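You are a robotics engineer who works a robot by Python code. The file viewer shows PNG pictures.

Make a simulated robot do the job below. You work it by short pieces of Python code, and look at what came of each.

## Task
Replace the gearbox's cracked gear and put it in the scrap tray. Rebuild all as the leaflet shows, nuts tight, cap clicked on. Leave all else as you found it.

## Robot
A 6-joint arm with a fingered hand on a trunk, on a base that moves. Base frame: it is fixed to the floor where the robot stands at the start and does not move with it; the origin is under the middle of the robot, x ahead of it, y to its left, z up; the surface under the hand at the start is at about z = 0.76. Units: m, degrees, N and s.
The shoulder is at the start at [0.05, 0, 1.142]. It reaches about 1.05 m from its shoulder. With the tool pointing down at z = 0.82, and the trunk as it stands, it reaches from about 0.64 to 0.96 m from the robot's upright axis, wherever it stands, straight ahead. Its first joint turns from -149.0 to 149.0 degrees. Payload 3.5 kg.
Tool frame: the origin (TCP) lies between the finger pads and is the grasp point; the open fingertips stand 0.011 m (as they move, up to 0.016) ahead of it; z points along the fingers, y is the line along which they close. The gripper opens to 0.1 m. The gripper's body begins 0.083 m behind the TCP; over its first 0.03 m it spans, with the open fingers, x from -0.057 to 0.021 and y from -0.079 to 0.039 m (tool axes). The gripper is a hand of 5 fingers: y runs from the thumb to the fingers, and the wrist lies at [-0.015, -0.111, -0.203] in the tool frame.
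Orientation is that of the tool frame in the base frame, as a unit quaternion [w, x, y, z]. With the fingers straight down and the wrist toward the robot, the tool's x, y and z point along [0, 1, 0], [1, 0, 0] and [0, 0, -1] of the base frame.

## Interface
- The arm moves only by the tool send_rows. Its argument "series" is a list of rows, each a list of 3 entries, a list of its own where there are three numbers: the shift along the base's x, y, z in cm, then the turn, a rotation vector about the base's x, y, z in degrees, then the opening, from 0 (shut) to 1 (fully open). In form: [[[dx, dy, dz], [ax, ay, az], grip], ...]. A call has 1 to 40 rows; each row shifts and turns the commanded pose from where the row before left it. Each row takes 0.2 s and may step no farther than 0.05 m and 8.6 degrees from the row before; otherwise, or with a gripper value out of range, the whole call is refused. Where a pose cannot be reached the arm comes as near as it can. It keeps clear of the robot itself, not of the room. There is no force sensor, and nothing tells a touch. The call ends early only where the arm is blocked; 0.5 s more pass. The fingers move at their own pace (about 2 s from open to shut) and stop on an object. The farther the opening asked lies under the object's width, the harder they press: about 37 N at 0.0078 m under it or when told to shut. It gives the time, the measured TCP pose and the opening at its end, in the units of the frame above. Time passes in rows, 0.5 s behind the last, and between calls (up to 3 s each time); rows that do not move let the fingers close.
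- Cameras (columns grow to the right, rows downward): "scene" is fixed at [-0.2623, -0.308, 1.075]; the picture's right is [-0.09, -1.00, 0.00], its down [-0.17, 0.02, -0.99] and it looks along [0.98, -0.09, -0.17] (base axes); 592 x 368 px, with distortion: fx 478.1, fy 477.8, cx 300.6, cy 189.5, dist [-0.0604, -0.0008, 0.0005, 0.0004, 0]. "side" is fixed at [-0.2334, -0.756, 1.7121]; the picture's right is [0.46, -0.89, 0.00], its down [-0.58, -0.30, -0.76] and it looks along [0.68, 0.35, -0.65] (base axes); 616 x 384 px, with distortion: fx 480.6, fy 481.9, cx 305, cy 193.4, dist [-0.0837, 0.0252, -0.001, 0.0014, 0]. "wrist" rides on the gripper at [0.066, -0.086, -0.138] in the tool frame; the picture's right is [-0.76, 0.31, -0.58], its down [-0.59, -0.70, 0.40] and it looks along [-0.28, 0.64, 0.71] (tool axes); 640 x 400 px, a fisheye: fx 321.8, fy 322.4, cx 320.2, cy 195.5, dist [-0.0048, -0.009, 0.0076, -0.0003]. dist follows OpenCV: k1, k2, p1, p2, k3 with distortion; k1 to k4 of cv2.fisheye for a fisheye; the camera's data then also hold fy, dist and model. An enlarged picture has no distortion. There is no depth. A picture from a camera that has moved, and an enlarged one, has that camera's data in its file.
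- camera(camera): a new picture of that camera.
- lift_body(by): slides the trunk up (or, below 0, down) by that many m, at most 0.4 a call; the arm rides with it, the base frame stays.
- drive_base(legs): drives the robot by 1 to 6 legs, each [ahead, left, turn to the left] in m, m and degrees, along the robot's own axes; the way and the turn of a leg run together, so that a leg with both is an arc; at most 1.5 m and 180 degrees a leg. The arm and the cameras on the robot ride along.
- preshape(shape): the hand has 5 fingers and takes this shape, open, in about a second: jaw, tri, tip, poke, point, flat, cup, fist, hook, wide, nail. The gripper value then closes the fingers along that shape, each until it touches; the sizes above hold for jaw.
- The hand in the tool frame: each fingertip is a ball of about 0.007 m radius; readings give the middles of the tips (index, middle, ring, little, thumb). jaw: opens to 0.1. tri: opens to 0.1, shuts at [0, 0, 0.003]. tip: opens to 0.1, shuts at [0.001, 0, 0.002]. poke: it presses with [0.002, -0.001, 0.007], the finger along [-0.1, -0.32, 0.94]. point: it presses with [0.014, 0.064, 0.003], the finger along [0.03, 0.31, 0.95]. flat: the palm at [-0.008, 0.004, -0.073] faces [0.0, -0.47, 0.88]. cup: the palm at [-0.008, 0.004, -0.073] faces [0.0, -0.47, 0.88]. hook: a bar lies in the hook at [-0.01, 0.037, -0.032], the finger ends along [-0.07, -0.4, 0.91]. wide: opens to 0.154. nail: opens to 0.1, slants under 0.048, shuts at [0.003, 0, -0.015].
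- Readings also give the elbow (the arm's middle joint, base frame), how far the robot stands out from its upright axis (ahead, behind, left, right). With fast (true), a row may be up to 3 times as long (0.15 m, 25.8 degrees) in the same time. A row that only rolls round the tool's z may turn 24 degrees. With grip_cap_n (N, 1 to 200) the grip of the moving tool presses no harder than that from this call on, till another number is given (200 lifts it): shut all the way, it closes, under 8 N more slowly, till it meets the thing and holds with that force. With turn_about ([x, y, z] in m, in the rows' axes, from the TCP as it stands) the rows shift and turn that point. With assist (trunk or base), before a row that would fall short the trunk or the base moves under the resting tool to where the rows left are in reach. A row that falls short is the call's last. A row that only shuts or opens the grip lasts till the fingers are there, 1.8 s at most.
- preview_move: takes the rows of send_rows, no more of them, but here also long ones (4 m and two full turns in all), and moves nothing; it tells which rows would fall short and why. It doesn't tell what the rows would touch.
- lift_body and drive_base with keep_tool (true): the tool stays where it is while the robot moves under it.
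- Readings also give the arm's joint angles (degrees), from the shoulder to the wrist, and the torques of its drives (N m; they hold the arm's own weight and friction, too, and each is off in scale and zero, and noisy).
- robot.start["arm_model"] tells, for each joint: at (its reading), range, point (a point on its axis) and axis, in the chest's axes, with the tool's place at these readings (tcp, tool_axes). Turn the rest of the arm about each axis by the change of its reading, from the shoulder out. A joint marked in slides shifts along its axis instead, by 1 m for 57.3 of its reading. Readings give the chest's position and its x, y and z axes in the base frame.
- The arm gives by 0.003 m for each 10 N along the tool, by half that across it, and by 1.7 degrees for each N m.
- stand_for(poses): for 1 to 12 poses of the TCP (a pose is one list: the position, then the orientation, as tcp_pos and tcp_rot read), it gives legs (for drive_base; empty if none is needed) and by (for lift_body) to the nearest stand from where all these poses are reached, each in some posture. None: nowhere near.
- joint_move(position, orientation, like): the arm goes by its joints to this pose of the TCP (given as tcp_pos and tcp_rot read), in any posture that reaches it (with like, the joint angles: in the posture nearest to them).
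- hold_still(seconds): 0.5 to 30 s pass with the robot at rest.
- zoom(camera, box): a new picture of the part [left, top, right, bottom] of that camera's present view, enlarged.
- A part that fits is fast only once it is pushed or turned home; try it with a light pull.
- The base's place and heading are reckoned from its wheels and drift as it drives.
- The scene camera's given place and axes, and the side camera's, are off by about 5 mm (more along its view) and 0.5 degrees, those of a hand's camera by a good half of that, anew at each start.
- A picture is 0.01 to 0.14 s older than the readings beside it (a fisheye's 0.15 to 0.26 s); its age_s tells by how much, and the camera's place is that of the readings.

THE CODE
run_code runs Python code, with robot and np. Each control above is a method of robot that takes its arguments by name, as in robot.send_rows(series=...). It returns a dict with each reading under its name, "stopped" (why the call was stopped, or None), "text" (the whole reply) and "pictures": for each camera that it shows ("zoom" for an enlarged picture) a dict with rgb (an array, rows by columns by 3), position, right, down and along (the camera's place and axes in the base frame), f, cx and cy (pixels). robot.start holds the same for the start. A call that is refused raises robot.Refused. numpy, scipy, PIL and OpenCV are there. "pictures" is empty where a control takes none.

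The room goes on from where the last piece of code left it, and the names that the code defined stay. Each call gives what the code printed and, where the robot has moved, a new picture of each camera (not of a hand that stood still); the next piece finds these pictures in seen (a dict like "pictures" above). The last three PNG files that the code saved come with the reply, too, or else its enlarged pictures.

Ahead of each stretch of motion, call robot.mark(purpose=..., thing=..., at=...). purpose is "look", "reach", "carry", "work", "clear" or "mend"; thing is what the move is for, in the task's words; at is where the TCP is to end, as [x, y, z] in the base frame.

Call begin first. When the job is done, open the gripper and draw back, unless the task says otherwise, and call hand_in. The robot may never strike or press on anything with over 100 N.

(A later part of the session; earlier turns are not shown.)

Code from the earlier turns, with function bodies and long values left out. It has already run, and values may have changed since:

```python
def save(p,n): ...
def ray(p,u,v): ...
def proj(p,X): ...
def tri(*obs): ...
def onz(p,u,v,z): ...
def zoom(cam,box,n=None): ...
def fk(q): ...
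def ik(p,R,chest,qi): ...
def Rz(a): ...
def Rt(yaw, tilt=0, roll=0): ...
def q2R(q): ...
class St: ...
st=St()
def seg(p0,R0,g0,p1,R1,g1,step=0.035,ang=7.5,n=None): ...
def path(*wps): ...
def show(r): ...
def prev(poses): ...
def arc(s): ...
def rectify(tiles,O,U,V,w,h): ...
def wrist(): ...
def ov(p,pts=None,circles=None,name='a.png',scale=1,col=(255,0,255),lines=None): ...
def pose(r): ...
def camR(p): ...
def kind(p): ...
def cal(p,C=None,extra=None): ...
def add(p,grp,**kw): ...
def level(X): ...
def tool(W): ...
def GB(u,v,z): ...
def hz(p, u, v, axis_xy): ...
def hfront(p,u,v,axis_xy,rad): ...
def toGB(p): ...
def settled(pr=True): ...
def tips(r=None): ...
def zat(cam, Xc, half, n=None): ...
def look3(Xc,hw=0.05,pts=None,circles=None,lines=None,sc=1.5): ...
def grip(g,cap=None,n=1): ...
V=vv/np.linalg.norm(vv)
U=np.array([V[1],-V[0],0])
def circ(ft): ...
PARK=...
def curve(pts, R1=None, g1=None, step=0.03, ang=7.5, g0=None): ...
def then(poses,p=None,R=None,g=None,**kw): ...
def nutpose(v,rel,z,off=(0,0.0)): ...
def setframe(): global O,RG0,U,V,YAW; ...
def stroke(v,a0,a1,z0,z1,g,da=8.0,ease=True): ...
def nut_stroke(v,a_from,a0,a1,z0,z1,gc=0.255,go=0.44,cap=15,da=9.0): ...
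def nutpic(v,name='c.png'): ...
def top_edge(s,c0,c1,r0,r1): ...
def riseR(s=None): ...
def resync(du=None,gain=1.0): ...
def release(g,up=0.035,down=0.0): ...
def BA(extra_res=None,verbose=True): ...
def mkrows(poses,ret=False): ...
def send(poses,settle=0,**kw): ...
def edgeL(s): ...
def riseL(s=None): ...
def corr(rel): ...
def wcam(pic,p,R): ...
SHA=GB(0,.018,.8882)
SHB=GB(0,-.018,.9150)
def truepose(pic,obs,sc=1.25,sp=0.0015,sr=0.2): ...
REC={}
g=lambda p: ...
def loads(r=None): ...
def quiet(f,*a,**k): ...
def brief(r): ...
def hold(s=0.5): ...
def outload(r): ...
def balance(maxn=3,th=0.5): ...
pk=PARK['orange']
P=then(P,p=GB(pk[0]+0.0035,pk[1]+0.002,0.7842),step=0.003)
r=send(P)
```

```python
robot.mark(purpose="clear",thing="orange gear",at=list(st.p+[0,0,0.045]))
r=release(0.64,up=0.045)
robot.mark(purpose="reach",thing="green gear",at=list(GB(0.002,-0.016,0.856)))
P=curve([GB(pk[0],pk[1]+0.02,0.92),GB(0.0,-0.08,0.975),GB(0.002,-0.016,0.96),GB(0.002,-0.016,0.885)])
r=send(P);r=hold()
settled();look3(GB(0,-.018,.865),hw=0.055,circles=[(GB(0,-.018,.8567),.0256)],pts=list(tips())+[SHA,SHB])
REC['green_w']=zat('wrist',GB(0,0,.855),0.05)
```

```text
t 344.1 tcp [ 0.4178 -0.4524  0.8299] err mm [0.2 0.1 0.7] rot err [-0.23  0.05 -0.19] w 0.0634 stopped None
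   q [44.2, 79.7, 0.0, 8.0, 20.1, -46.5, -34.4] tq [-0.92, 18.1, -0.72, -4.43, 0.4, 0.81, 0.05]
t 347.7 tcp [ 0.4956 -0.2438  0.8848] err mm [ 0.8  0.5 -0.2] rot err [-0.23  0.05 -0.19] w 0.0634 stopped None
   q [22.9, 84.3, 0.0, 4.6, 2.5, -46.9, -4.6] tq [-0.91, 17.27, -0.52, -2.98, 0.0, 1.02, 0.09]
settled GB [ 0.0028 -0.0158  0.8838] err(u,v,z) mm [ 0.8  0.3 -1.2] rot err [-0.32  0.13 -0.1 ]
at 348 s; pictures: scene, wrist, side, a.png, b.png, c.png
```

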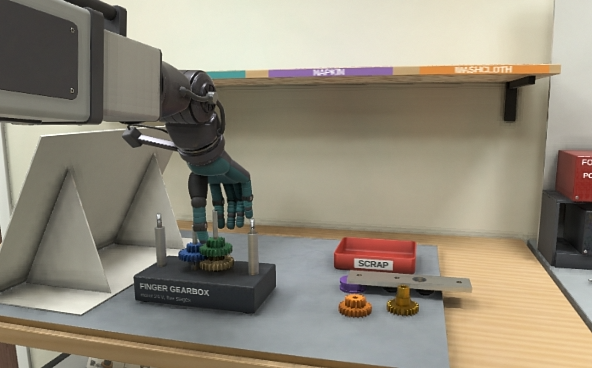

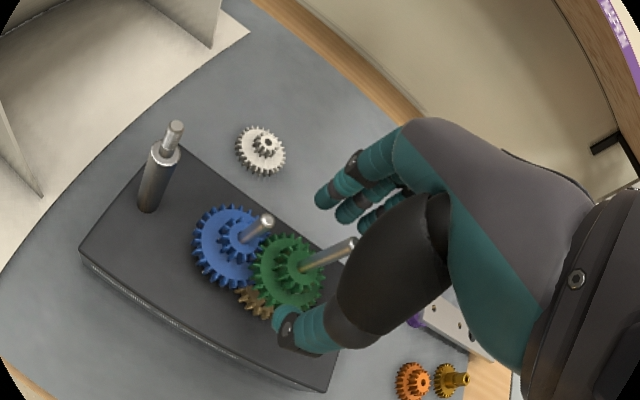

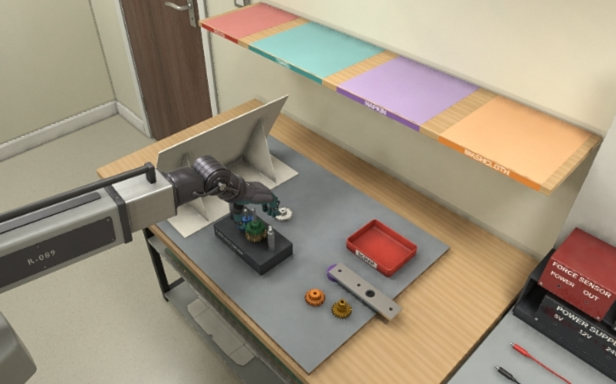

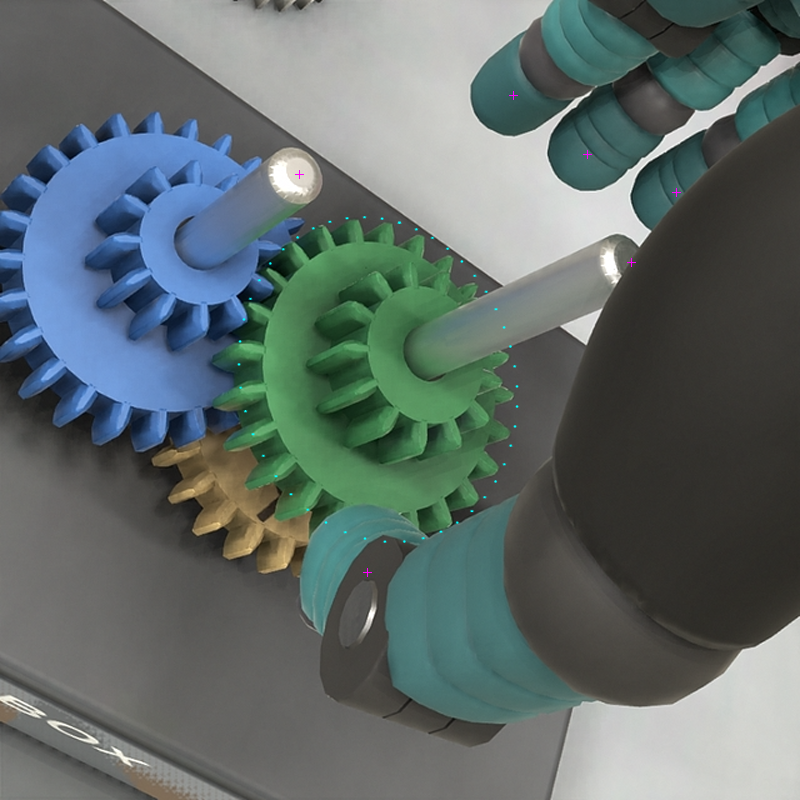

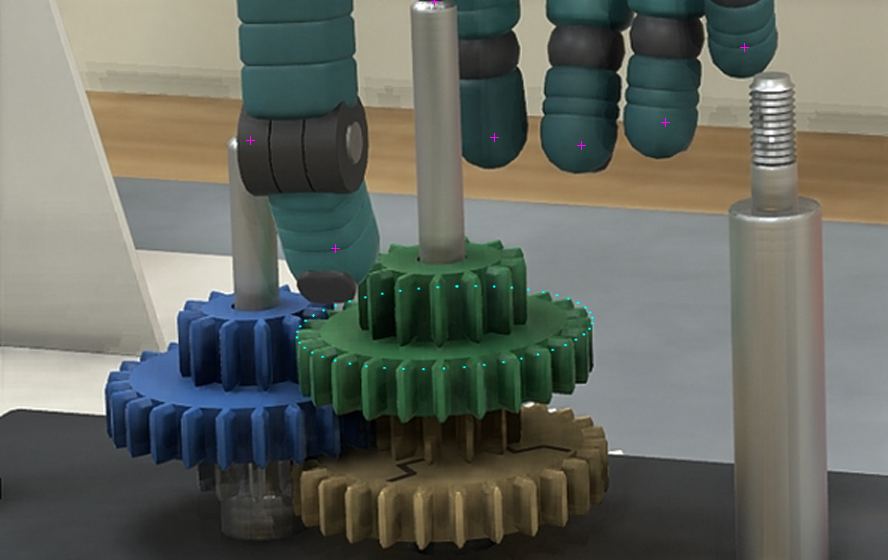

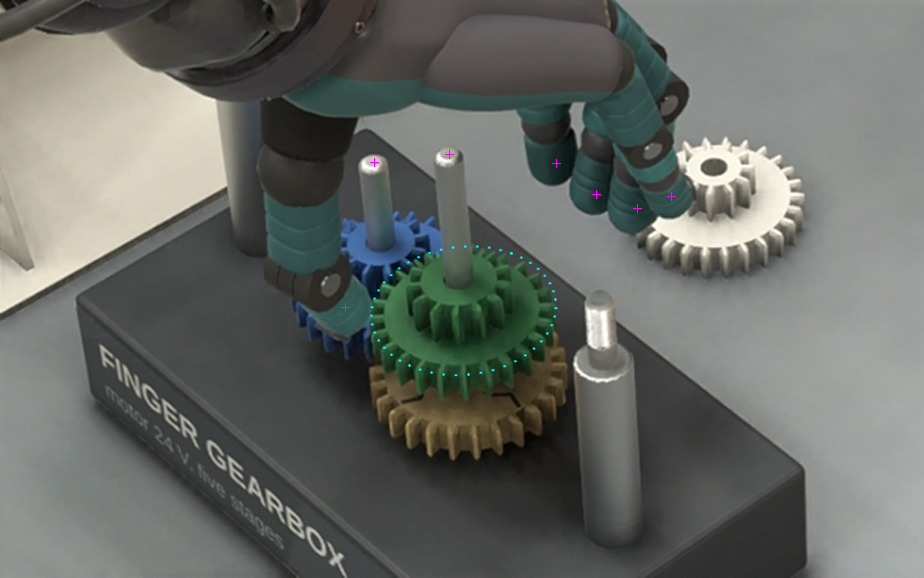

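```python
P=path(dict(p=GB(0.002,-0.0162,0.8562),step=0.008));P+=[(P[-1][0],P[-1][1],0.24)]
r=send(P,grip_cap_n=5);brief(r)
r=hold(1.0);brief(r)
balance()
pk=PARK['green']
robot.mark(purpose="carry",thing="green gear",at=list(GB(pk[0],pk[1],0.785)))
r=send(path(dict(p=st.p+[0,0,0.024],step=0.008)));brief(r)
settled();ov(zat('scene',GB(0,-.018,.875),0.078),circles=[(GB(0,-.018,.8807),.0256)],scale=1.5);None
```

```text
t 350.7 tcp [ 0.4949 -0.2447  0.8547] err mm [ 0.2 -0.2 -1.5] rot err [-0.23  0.05 -0.19] w 0.043 stopped None
   q [23.0, 81.4, 0.0, 4.8, 2.7, -43.9, -4.9] tq [-0.98, 16.7, -0.63, -3.63, 0.15, 0.97, 0.07]
t 350.7 w 0.043 y [ 27.5  26.5  20.5  22.3 -31.9] x [  6.  -10.4   0.2] z [4.3 4.3 1.6 2.7] c [-0.4 -1.9] R 30.1   push on hand: out -0.3 N, left -0.5 N, J2 16.7
t 351.7 w 0.0415 y [ 26.1  25.7  19.2  21.1 -33.2] x [  6.1 -11.1  -0.2] z [4.3 4.2 1.4 3.1] c [-1.8 -3. ] R 30.2   push on hand: out 0.1 N, left -0.5 N, J2 16.5
t 352.7 tcp [ 0.4958 -0.2434  0.8796] err mm [ 1.1  1.1 -0.6] rot err [-0.23  0.05 -0.19] w 0.041 stopped None
   q [22.9, 83.8, 0.0, 4.6, 2.5, -46.3, -4.7] tq [-1.91, 17.64, -0.67, -3.49, 0.24, 0.93, 0.14]
t 352.7 w 0.041 y [ 26.1  27.2  19.2  21.1 -34.2] x [  6.1 -11.   -0.8] z [4.3 3.9 1.4 3.7] c [-4.4 -3.2] R 31.2   push on hand: out 0.8 N, left -1.9 N, J2 17.6
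settled GB [ 0.0023 -0.0152  0.88  ] err(u,v,z) mm [ 0.4  1.  -0.2] rot err [-0.34  0.11 -0.21]
at 353 s; pictures: scene, wrist, side, a.png
```

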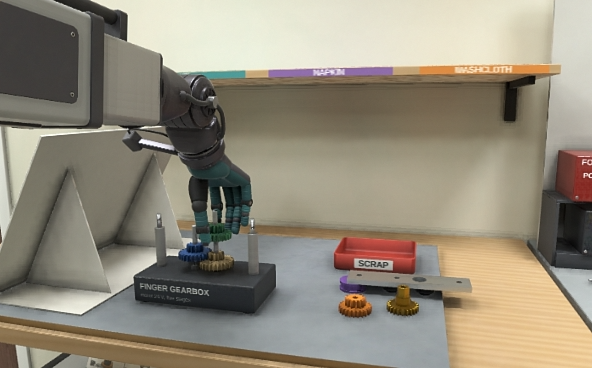

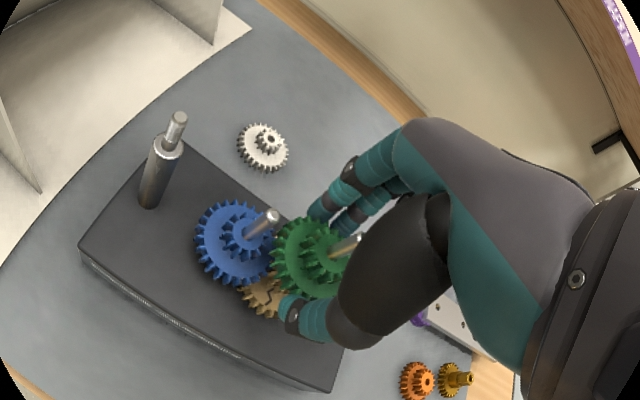

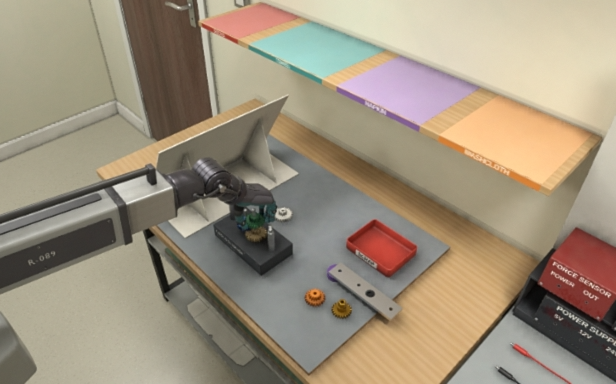

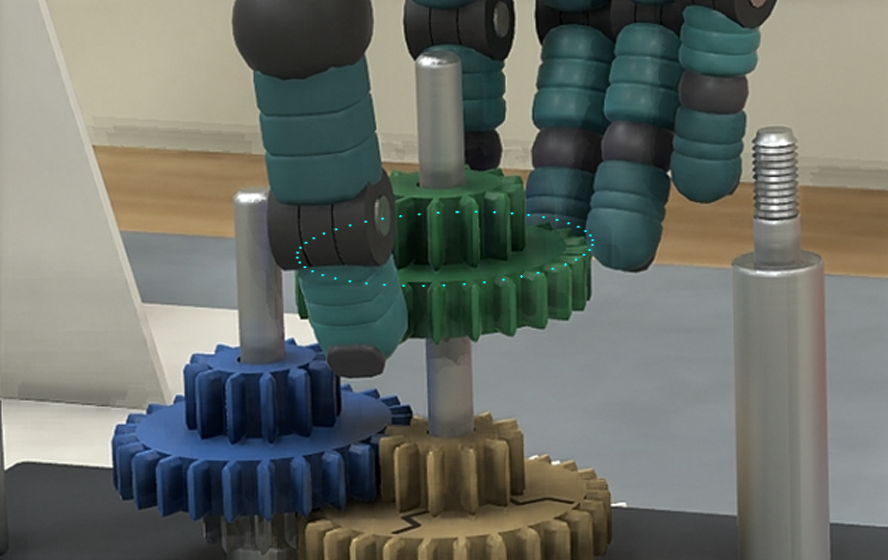

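```python
r=send(path(dict(p=st.p+[0,0,0.05]-0.0006*V,step=0.007),dict(p=st.p+[0,0,0.062]-0.0006*V,step=0.012)));brief(r)
assert r['width']>0.028
P=curve([GB(0.003,-0.08,0.955),GB(pk[0]+0.003,pk[1]+0.003,0.93),GB(pk[0]+0.003,pk[1]+0.002,0.85),GB(pk[0]+0.003,pk[1]+0.002,0.796)],step=0.028)
P=then(P,p=GB(pk[0]+0.003,pk[1]+0.002,0.7842),step=0.003)
r=send(P);brief(r)
zat('scene',GB(pk[0],pk[1],.79),0.07,'a.png');None
```

```text
t 355.0 tcp [ 0.4939 -0.2437  0.9414] err mm [-0.6  1.4 -0.8] rot err [-0.23  0.05 -0.19] w 0.0412 stopped None
   q [23.0, 90.0, 0.0, 4.4, 2.3, -52.6, -4.4] tq [-0.51, 17.3, -0.49, -0.33, 0.16, 0.96, 0.0]
t 355.0 w 0.0412 y [ 26.1  26.8  19.2  21.1 -33.8] x [  6.1 -11.2   1.3] z [4.3 4.9 1.4 2.2] c [-3.8 -3.3] R 31.0   push on hand: out 0.4 N, left 0.2 N, J2 17.3
t 358.7 tcp [ 0.44   -0.3862  0.7844] err mm [-0.4  0.1  0.2] rot err [-0.23  0.05 -0.19] w 0.0408 stopped None
   q [38.0, 75.1, 0.0, 7.1, 17.0, -40.3, -28.2] tq [-0.78, 16.61, -0.7, -6.8, 0.06, 0.63, 0.06]
t 358.7 w 0.0408 y [ 26.1  26.8  19.2  21.1 -34.1] x [  6.1 -11.2  -1.7] z [4.3 4.9 1.4 2.2] c [-3.8 -3.2] R 30.9   push on hand: out 1.4 N, left -0.2 N, J2 16.6
at 359 s; pictures: scene, wrist, side, a.png
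```

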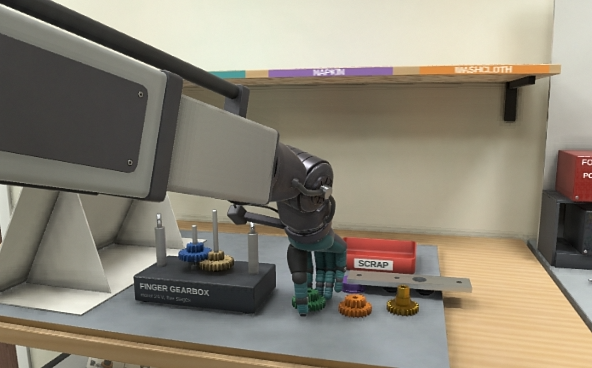

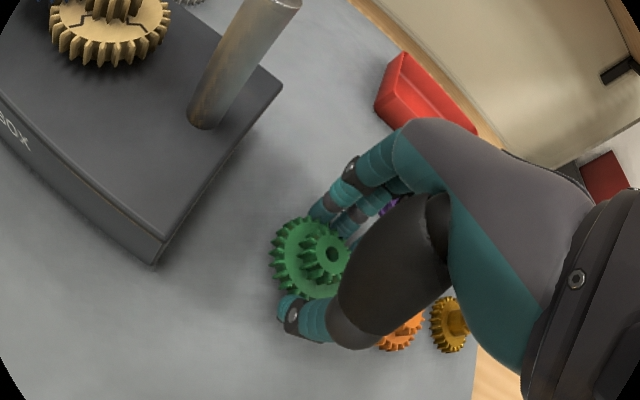

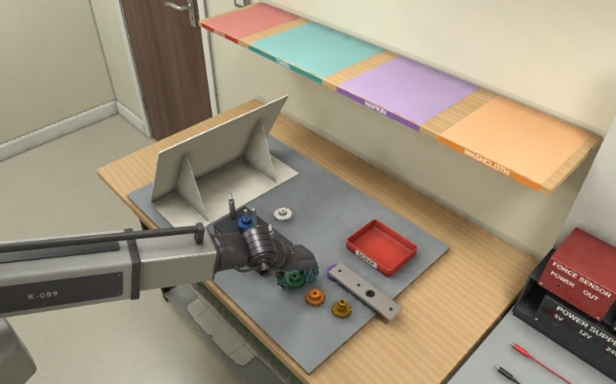

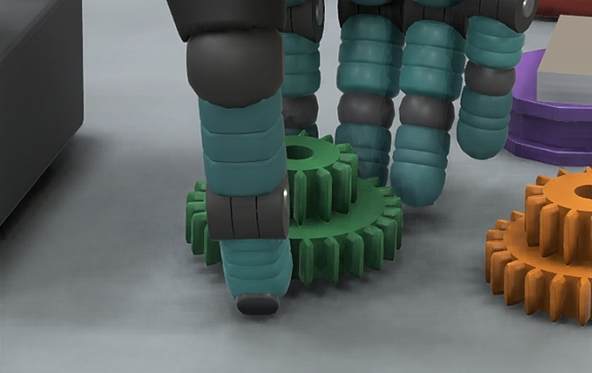

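```python
robot.mark(purpose="clear",thing="green gear",at=list(st.p+[0,0,0.045]))
r=release(0.66,up=0.045)
robot.mark(purpose="reach",thing="blue gear",at=list(GB(0.002,0.02,0.845)))
P=curve([GB(pk[0],pk[1]+0.005,0.925),GB(0.0,-0.06,0.975),GB(0.002,0.02,0.96),GB(0.002,0.02,0.865)])
r=send(P);r=hold()
settled();look3(GB(0,.018,.86),hw=0.055,circles=[(GB(0,.018,.8457),.0265)],pts=list(tips())+[SHA,SHB])
REC['blue_w']=zat('wrist',GB(0,0.01,.845),0.05)
sH=cal(zoom('scene',[150,150,270,225],'b.png'))
```

```text
t 361.5 tcp [ 0.4423 -0.3853  0.8288] err mm [ 1.9  1.  -0.4] rot err [-0.26 -0.11 -0.19] w 0.0666 stopped None
   q [38.0, 79.2, 0.0, 6.5, 15.7, -44.2, -26.4] tq [-0.46, 16.86, -0.62, -4.73, 0.34, 0.84, 0.0]
t 365.1 tcp [ 0.5074 -0.2105  0.8664] err mm [ 0.6 -0.2  1.4] rot err [-0.23  0.05 -0.19] w 0.0666 stopped None
   q [19.2, 82.4, 0.0, 4.6, -0.6, -44.9, 0.5] tq [-1.16, 17.34, -0.53, -3.49, -0.05, 1.03, 0.08]
settled GB [0.0022 0.0215 0.8654] err(u,v,z) mm [0.2 1.5 0.4] rot err [-0.33  0.25 -0.17]
at 366 s; pictures: scene, wrist, side, a.png, c.png, b.png
```

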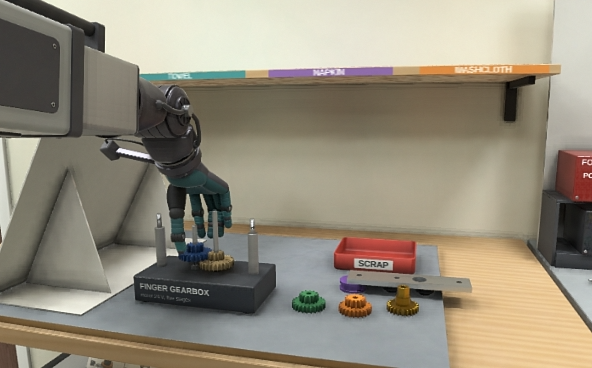

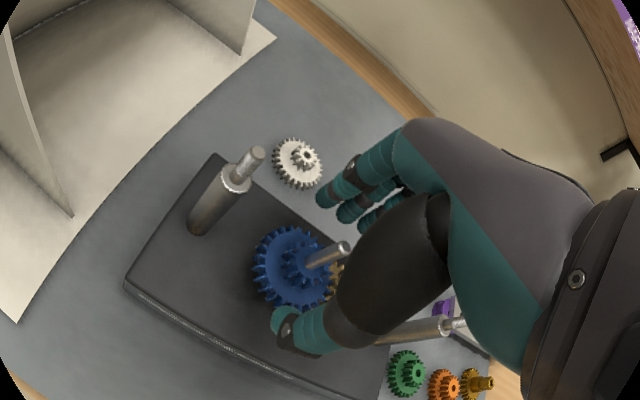

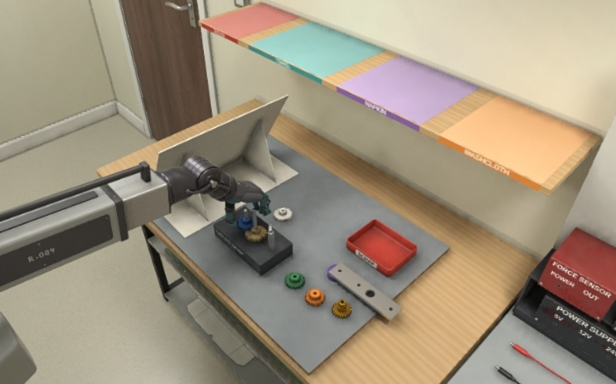

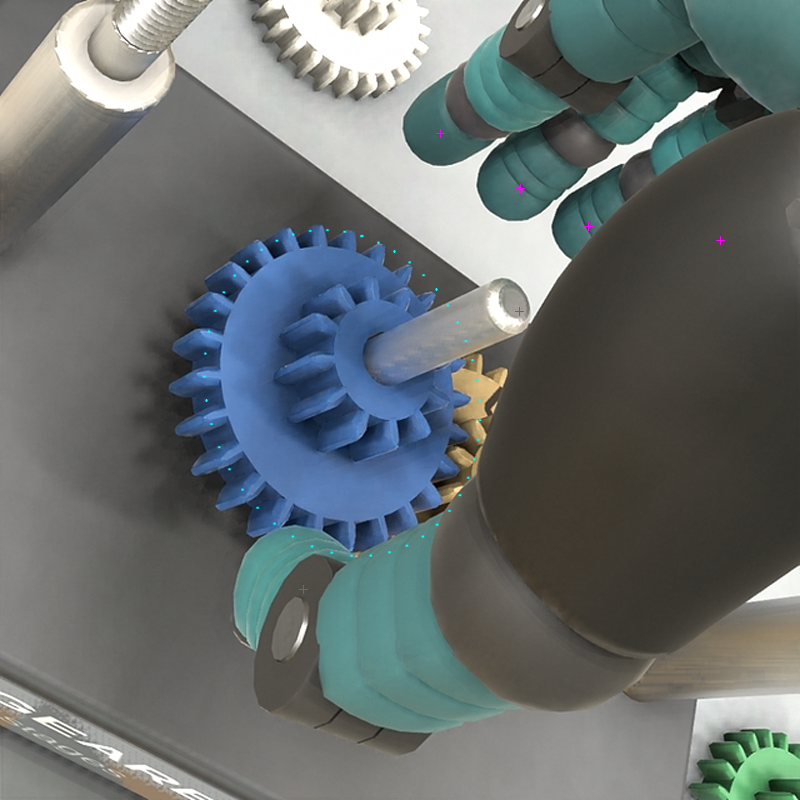

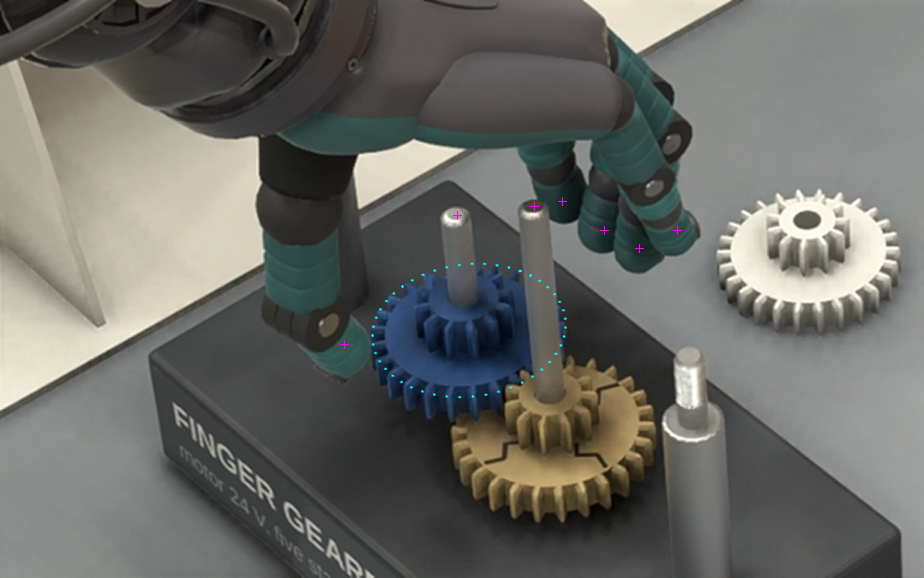

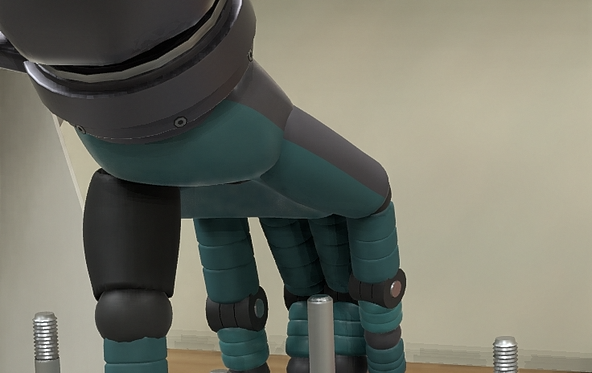

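```python
P=path(dict(p=GB(0.002,0.0197,0.8452),step=0.007));P+=[(P[-1][0],P[-1][1],0.26)]
r=send(P,grip_cap_n=5);brief(r)
r=hold(1.0);brief(r)
sH=cal(zoom('scene',[150,160,270,235],'b.png'));dH=cal(zoom('side',[205,175,307,239],'c.png'))
balance()
pk=PARK['blue']
robot.mark(purpose="carry",thing="blue gear",at=list(GB(pk[0],pk[1],0.785)))
r=send(path(dict(p=st.p+[0,0,0.024],step=0.008)));brief(r)
settled();ov(zat('scene',GB(0,.018,.865),0.078),circles=[(GB(0,.018,.8697),.0265)],scale=1.5);None
```

```text
t 367.9 tcp [ 0.5073 -0.2092  0.8442] err mm [ 0.6  1.4 -1. ] rot err [-0.26 -0.11 -0.19] w 0.0442 stopped None
   q [19.2, 80.3, 0.0, 4.8, -0.7, -42.8, 0.5] tq [-0.45, 17.03, -0.63, -4.6, 0.0, 0.86, 0.02]
t 367.9 w 0.0442 y [ 27.8  28.   22.9  23.9 -33.3] x [  5.9 -11.    0.9] z [3.6 3.4 0.9 2.4] c [-2.9 -2.2] R 31.3   push on hand: out 0.2 N, left 0.3 N, J2 17.0
t 368.9 w 0.0417 y [ 27.8  28.   20.8  22.6 -33.3] x [  5.9 -11.    0.9] z [3.6 3.4 0.7 2.4] c [-2.9 -2.2] R 31.3   push on hand: out 0.9 N, left 0.2 N, J2 16.2
t 369.3 w 0.0409 y [ 27.   26.7  20.8  22.6 -33.3] x [  6.  -11.4   0.9] z [4.6 3.2 0.7 2.4] c [-2.2 -2.7] R 30.8   push on hand: out -1.2 N, left 0.3 N, J2 17.7
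t 370.3 tcp [ 0.5092 -0.2096  0.8696] err mm [1.1 1.5 0.4] rot err [-0.23  0.05 -0.19] w 0.0408 stopped None
   q [19.3, 82.7, 0.0, 4.7, -0.6, -45.3, 0.4] tq [0.44, 18.6, -0.68, -1.38, -0.33, 1.56, 0.01]
t 370.3 w 0.0408 y [ 27.   26.7  20.8  22.6 -33.3] x [  6.  -11.4   0.9] z [4.6 3.2 0.7 2.4] c [-2.2 -2.7] R 30.8   push on hand: out -2.0 N, left 1.6 N, J2 18.6
settled GB [0.0032 0.0202 0.8687] err(u,v,z) mm [-0.3  0.5 -0.5] rot err [-0.42  0.25 -0.23]
at 370 s; pictures: scene, wrist, side, b.png, c.png, a.png
```

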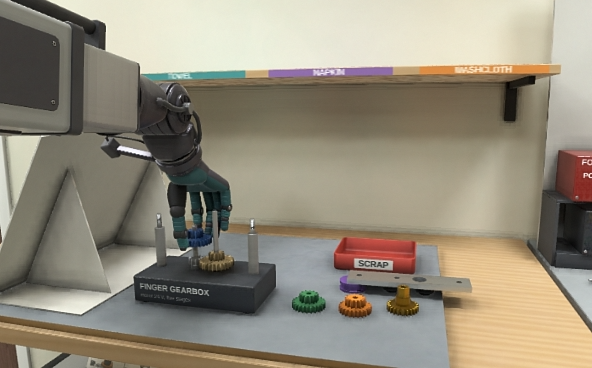

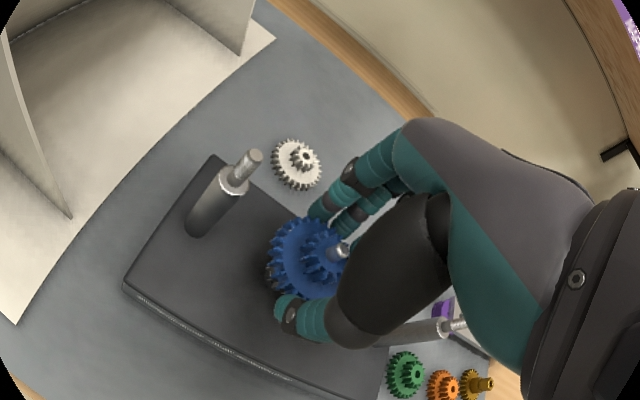

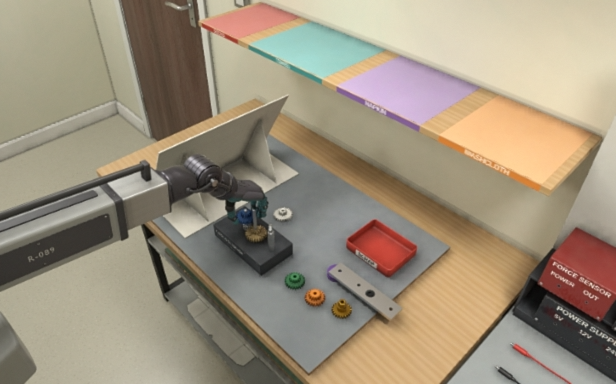

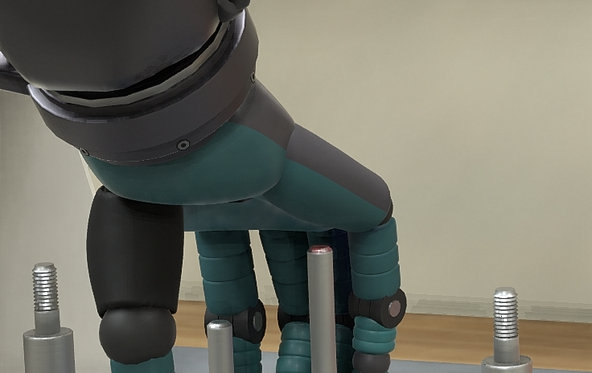

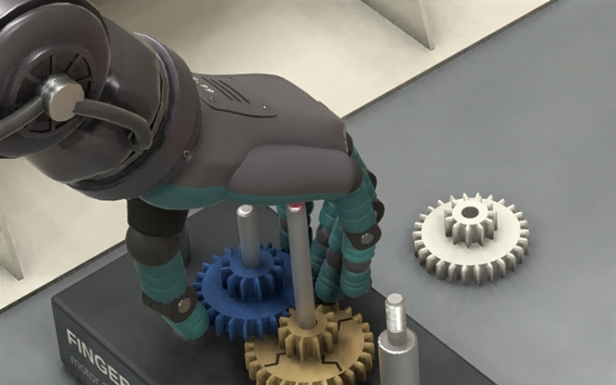

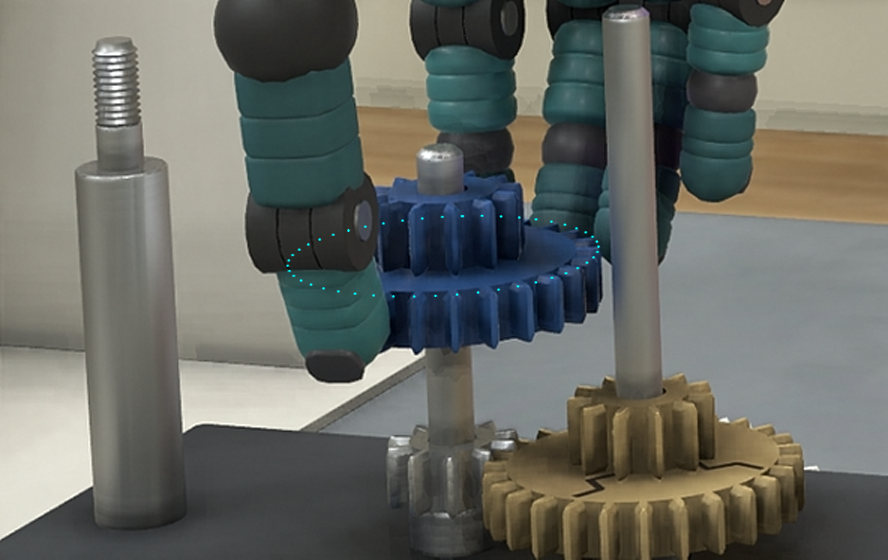

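```python
d=-0.0008*U+0.0004*V
r=send(path(dict(p=st.p+[0,0,0.007]+d,step=0.008),dict(p=st.p+[0,0,0.035]+d,step=0.007),dict(p=st.p+[0,0,0.07]+d,step=0.012)));brief(r)
assert r['width']>0.030
P=curve([GB(-0.02,-0.06,0.955),GB(pk[0]+0.003,pk[1]+0.01,0.93),GB(pk[0]+0.003,pk[1]+0.002,0.85),GB(pk[0]+0.003,pk[1]+0.002,0.796)],step=0.028)
P=then(P,p=GB(pk[0]+0.003,pk[1]+0.002,0.7842),step=0.003)
prev(P)
r=send(P);brief(r)
zat('scene',GB(pk[0],pk[1],.79),0.07,'a.png')
zoom('scene',[165,230,263,291],'b.png');zoom('side',[205,195,307,259],'c.png');None
```

```text
t 372.3 tcp [ 0.5083 -0.2094  0.9388] err mm [ 0.8  1.1 -0.4] rot err [-0.23  0.05 -0.19] w 0.0403 stopped None
   q [19.2, 89.8, 0.0, 4.4, -0.6, -52.4, 0.4] tq [-0.5, 16.49, -0.57, 0.14, 0.05, 1.07, 0.02]
t 372.3 w 0.0403 y [ 27.   27.8  20.8  22.6 -34.2] x [  6.  -11.3   0. ] z [4.6 4.3 0.7 2.9] c [-4.1 -2.9] R 31.6   push on hand: out -0.1 N, left 0.2 N, J2 16.5
every row is in reach
fingertips at the last pose, as now bent (base frame): [[0.377, -0.394, 0.78], [0.372, -0.41, 0.78], [0.36, -0.423, 0.783], [0.356, -0.438, 0.796], [0.317, -0.379, 0.781]]
t 376.6 tcp [ 0.3492 -0.3902  0.7841] err mm [ 0.6  0.8 -0.1] rot err [-0.23  0.05 -0.19] w 0.0403 stopped None
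   q [44.7, 73.3, 0.0, 3.5, 22.9, -40.8, -38.4] tq [-1.04, 14.5, -0.65, -6.39, 0.09, 0.65, 0.03]
t 376.6 w 0.0403 y [ 27.6  27.6  20.8  22.6 -33.8] x [ 6.5 -9.8  1. ] z [3.7 3.9 0.7 2.8] c [-1.7 -2.6] R 31.3   push on hand: out 1.0 N, left -0.6 N, J2 14.5
at 377 s; pictures: scene, wrist, side, a.png, b.png, c.png
```

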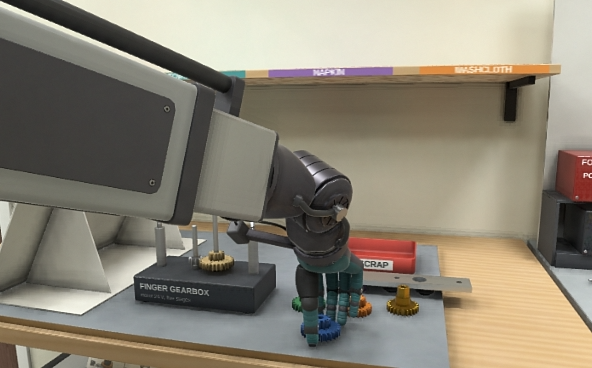

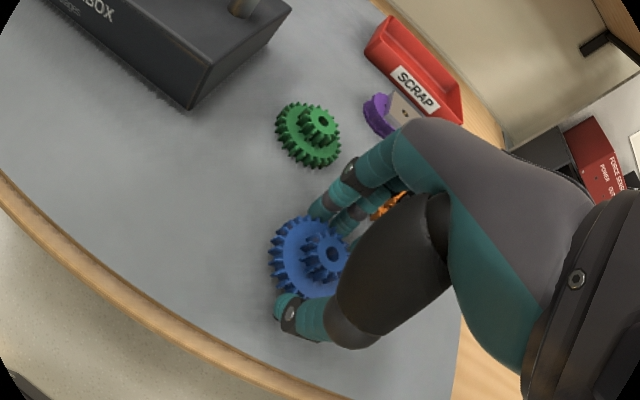

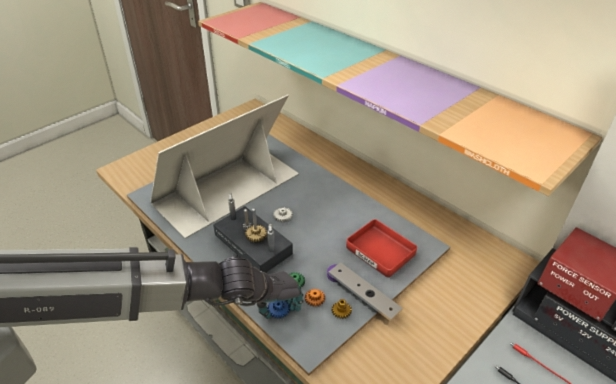

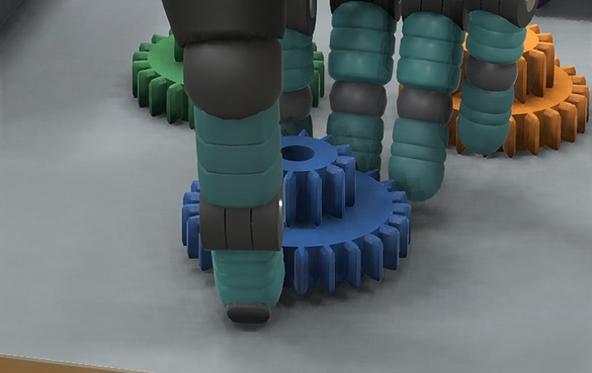

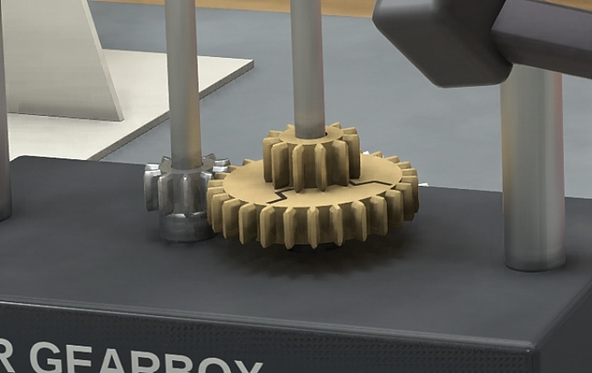

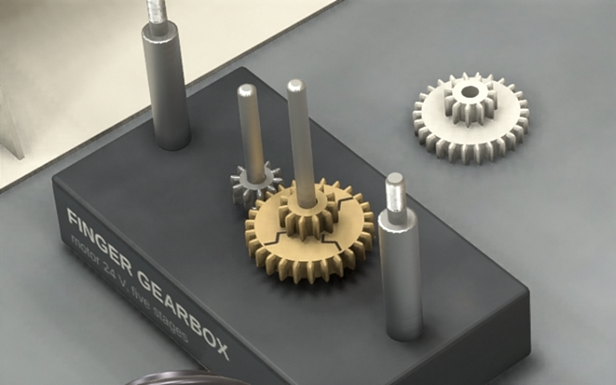

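```python
robot.mark(purpose="clear",thing="blue gear",at=list(st.p+[0,0,0.045]))
r=release(0.68,up=0.045)
robot.mark(purpose="reach",thing="cracked gear",at=list(GB(0.003,-0.016,0.8355)))
P=curve([GB(pk[0]+0.01,pk[1]+0.01,0.925),GB(-0.01,-0.07,0.975),GB(0.003,-0.0162,0.96),GB(0.003,-0.0162,0.86)])
P=then(P,p=GB(0.003,-0.0162,0.8425),step=0.006)
r=send(P);r=hold();brief(r)
settled();look3(GB(0,-.018,.845),hw=0.055,circles=[(GB(0,-.018,.8347),.028)],pts=list(tips())+[SHA,SHB])
REC['tan_w']=zat('wrist',GB(0,-0.005,.835),0.05)
sH=cal(zoom('scene',[160,175,258,236],'b.png'))
```

```text
t 379.1 tcp [ 0.3492 -0.389   0.8294] err mm [0.6 2.  0.2] rot err [-0.23  0.05 -0.19] w 0.0666 stopped None
   q [44.6, 77.9, 0.0, 2.8, 21.0, -45.0, -35.8] tq [-0.76, 15.55, -0.75, -5.2, 0.37, 0.81, 0.03]
t 383.3 tcp [ 0.4969 -0.2448  0.8432] err mm [ 1.2 -0.   0.7] rot err [-0.23  0.05 -0.19] w 0.0666 stopped None
   q [22.9, 80.1, 0.0, 5.0, 2.7, -42.7, -4.8] tq [-1.1, 16.62, -0.7, -4.32, 0.03, 1.08, 0.09]
t 383.8 w 0.0666 y [ 40.6  40.9  41.7  41.1 -41.7] x [  6.8 -10.2   0.1] z [ 3.3  3.4 -0.1  3.2] c [-2.4 -0.1] R 41.7   push on hand: out 0.0 N, left -0.2 N, J2 17.4
settled GB [ 0.0041 -0.0157  0.8428] err(u,v,z) mm [1.  0.5 0.3] rot err [-0.45  0.16 -0.22]
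at 384 s; pictures: scene, wrist, side, a.png, c.png, b.png
```

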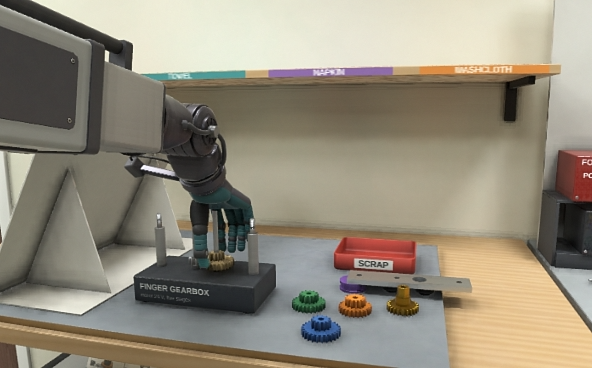

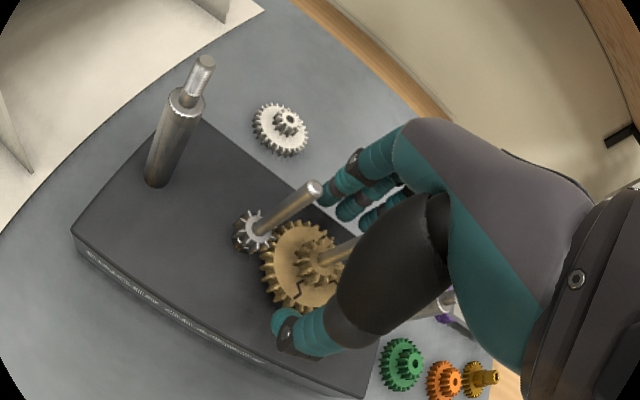

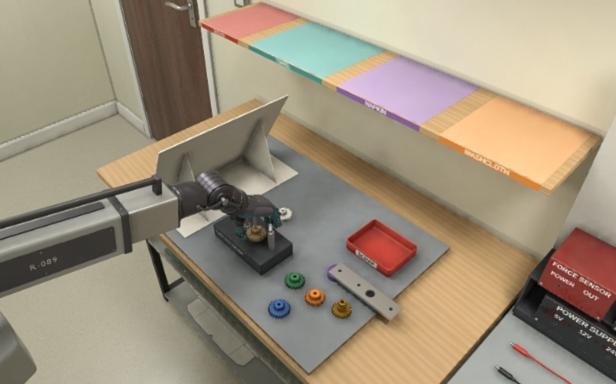

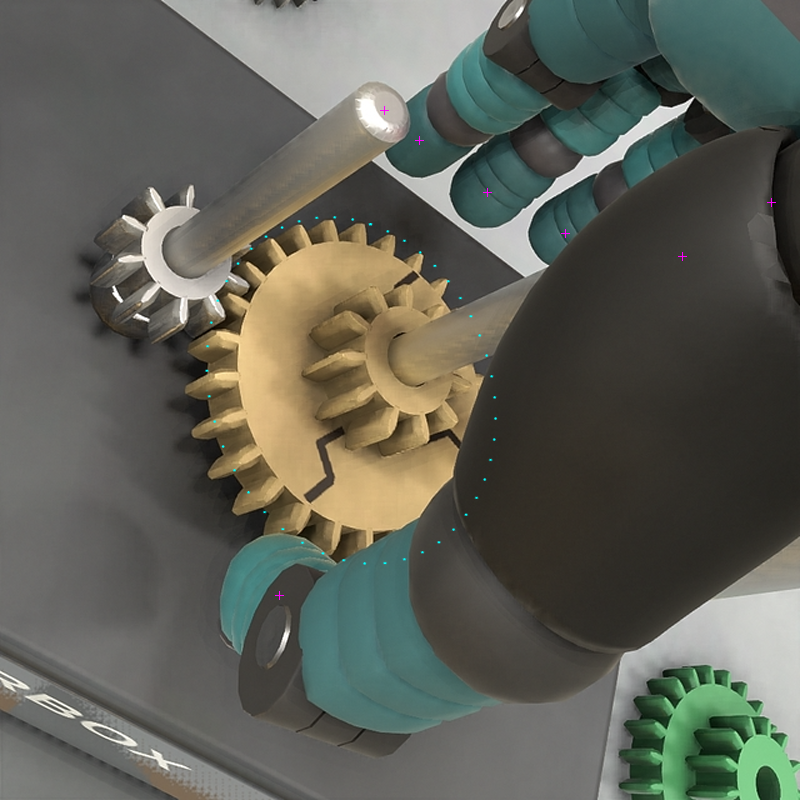

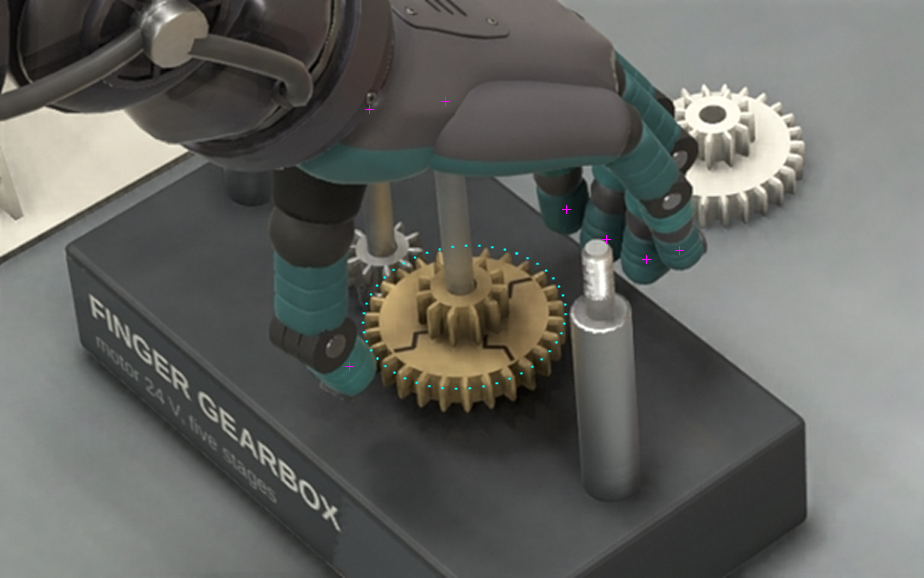

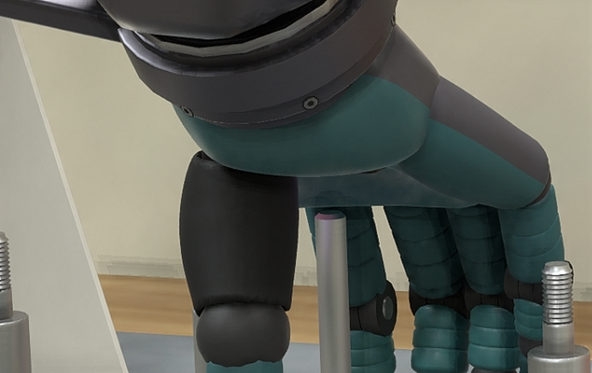

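```python
import inspect
print(toGB(st.p), st.g)
print(st.r['text'])
```

```text
[ 0.003  -0.0162  0.8425] 0.68
t: 383.8
tcp_pos: [0.4969, -0.2448, 0.8435]
tcp_rot: [0.005, 0.817, 0.576, 0.001]
width: 0.0666
shape: jaw
fingertips: [[0.0068, 0.0406, 0.0033], [-0.0102, 0.0409, 0.0034], [-0.027, 0.0417, -0.0001], [-0.0428, 0.0411, -0.0152], [0.0001, -0.0417, 0.0032]]
joint angles: [22.9, 80.1, 0.0, 5.0, 2.6, -42.7, -4.8]
joint torques: [-0.81, 17.35, -0.67, -4.52, 0.06, 0.99, 0.06]
elbow: [0.2984, -0.1825, 1.0625]
trunk travel left (down, up): [-0.637, 0.073]
robot x, y, heading: [-0.1792, -0.0004, -0.2]
stands out: [0.739, 0.324, 0.31, 0.31]
chest position: [-0.1788, 0.0009, 1.1429]
chest axes: [[1.0, -0.0038, 0.0007], [0.0038, 1.0, -0.0001], [-0.0007, 0.0001, 1.0]]
at 384 s; pictures: none, as the robot has not moved
```

```python
for z in [0.8405,0.8385,0.8368,0.8352]:
    r=quiet(send,[(GB(0.0025,-0.0162,z),st.R,st.g)],settle=0)
    print(z,(toGB(np.array(r['tcp_pos']))*1000).round(1),r['joint torques'])
    if r['joint torques'][1]<14.5: print('contact?');break
hold()
look3(GB(0,-0.018,0.85),0.075,circles=None)
```

```text
0.8405 [  3.9 -14.  839.6] [-0.64, 16.65, -0.53, -4.85, 0.08, 1.04, 0.04]
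0.8385 [  3.2 -14.8 838.3] [-0.9, 17.51, -0.65, -4.21, 0.0, 0.94, 0.09]
0.8368 [  3.4 -14.6 836.3] [-0.77, 16.62, -0.71, -5.05, 0.07, 1.07, 0.04]
0.8352 [  3.8 -15.8 834.4] [-0.8, 16.63, -0.7, -4.49, 0.07, 1.07, 0.03]
at 387 s; pictures: scene, wrist, side, a.png, b.png, c.png
```

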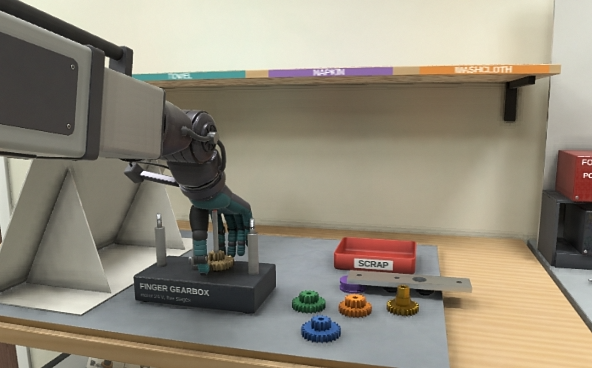

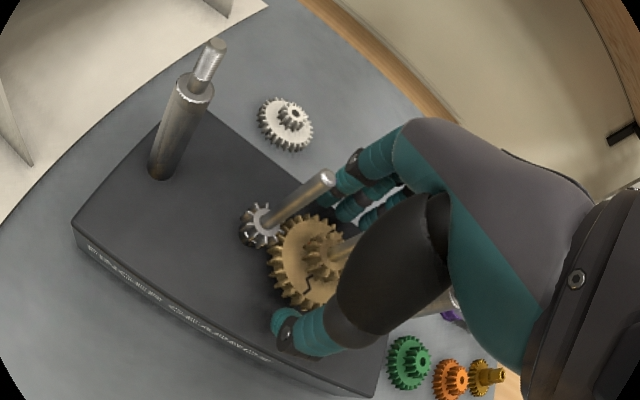

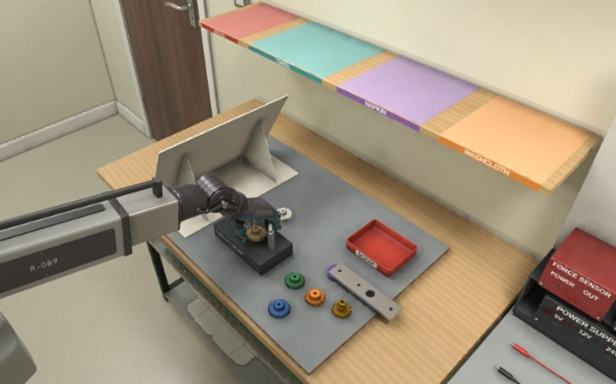

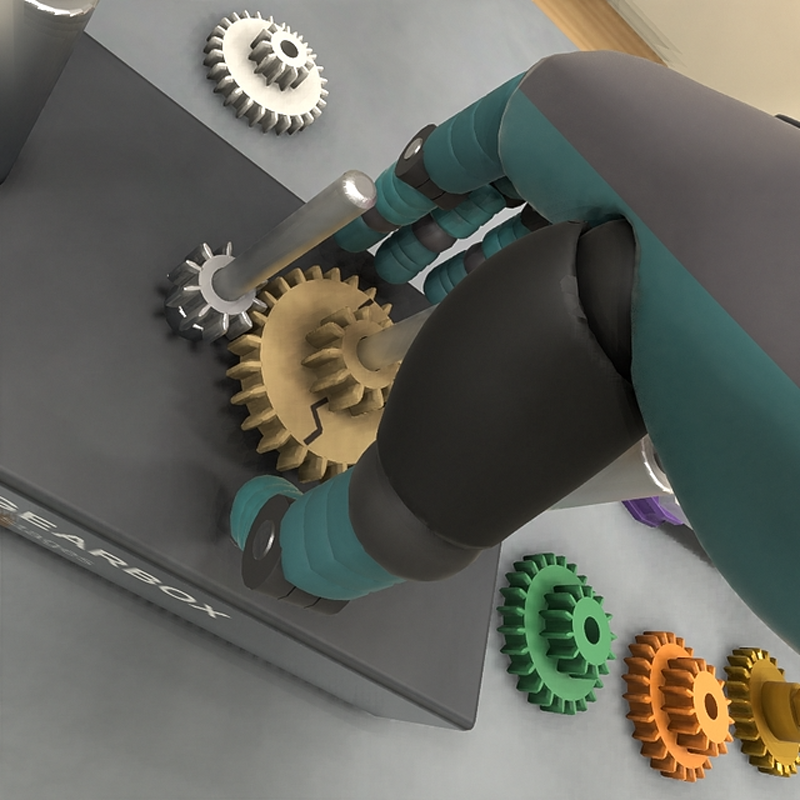

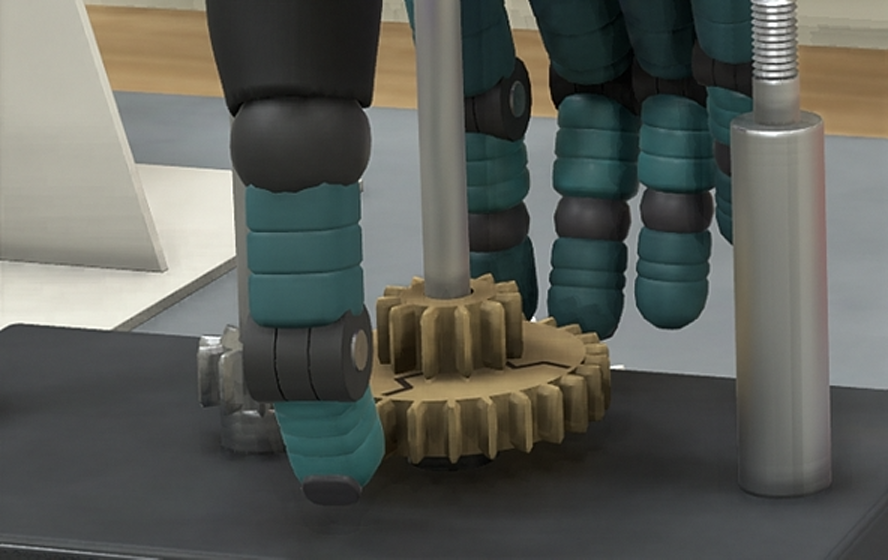

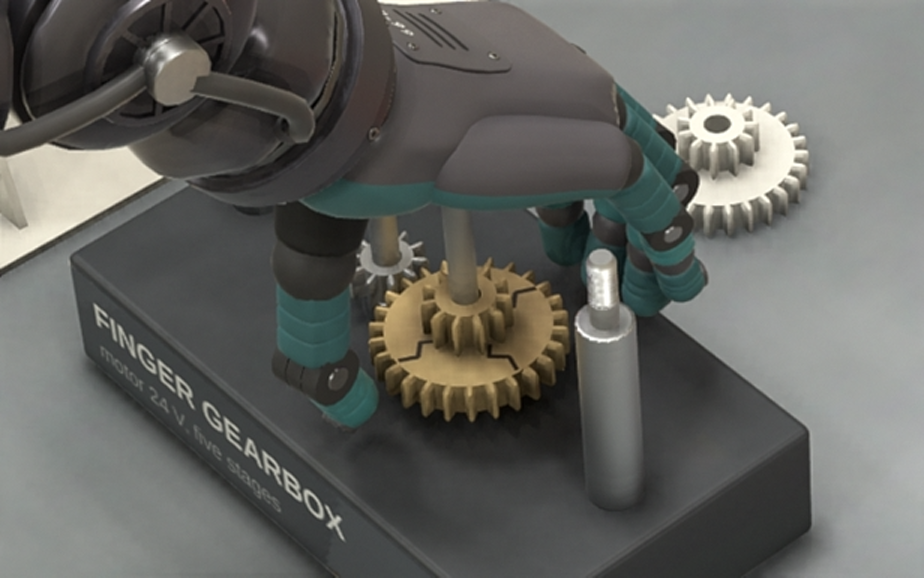

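```python
r=quiet(grip,0.28,cap=5); brief(r)
r=hold(1.0); brief(r)
balance()
print(toGB(st.p))
```

```text
t 387.8 w 0.0432 y [ 27.2  30.   22.9  23.1 -35.5] x [  7.  -11.5   1.9] z [ 3.9  5.  -0.4  2.9] c [-7.1 -3.2] R 33.5   push on hand: out -1.2 N, left 0.8 N, J2 16.6
t 388.8 w 0.0451 y [ 27.2  30.   22.   22.8 -35.5] x [  7.  -11.5   1.9] z [3.9 5.  0.4 2.9] c [-7.1 -3.2] R 33.5   push on hand: out -0.5 N, left 1.6 N, J2 16.1
[ 0.0025 -0.0162  0.8352]
at 389 s; pictures: scene, wrist, side
```

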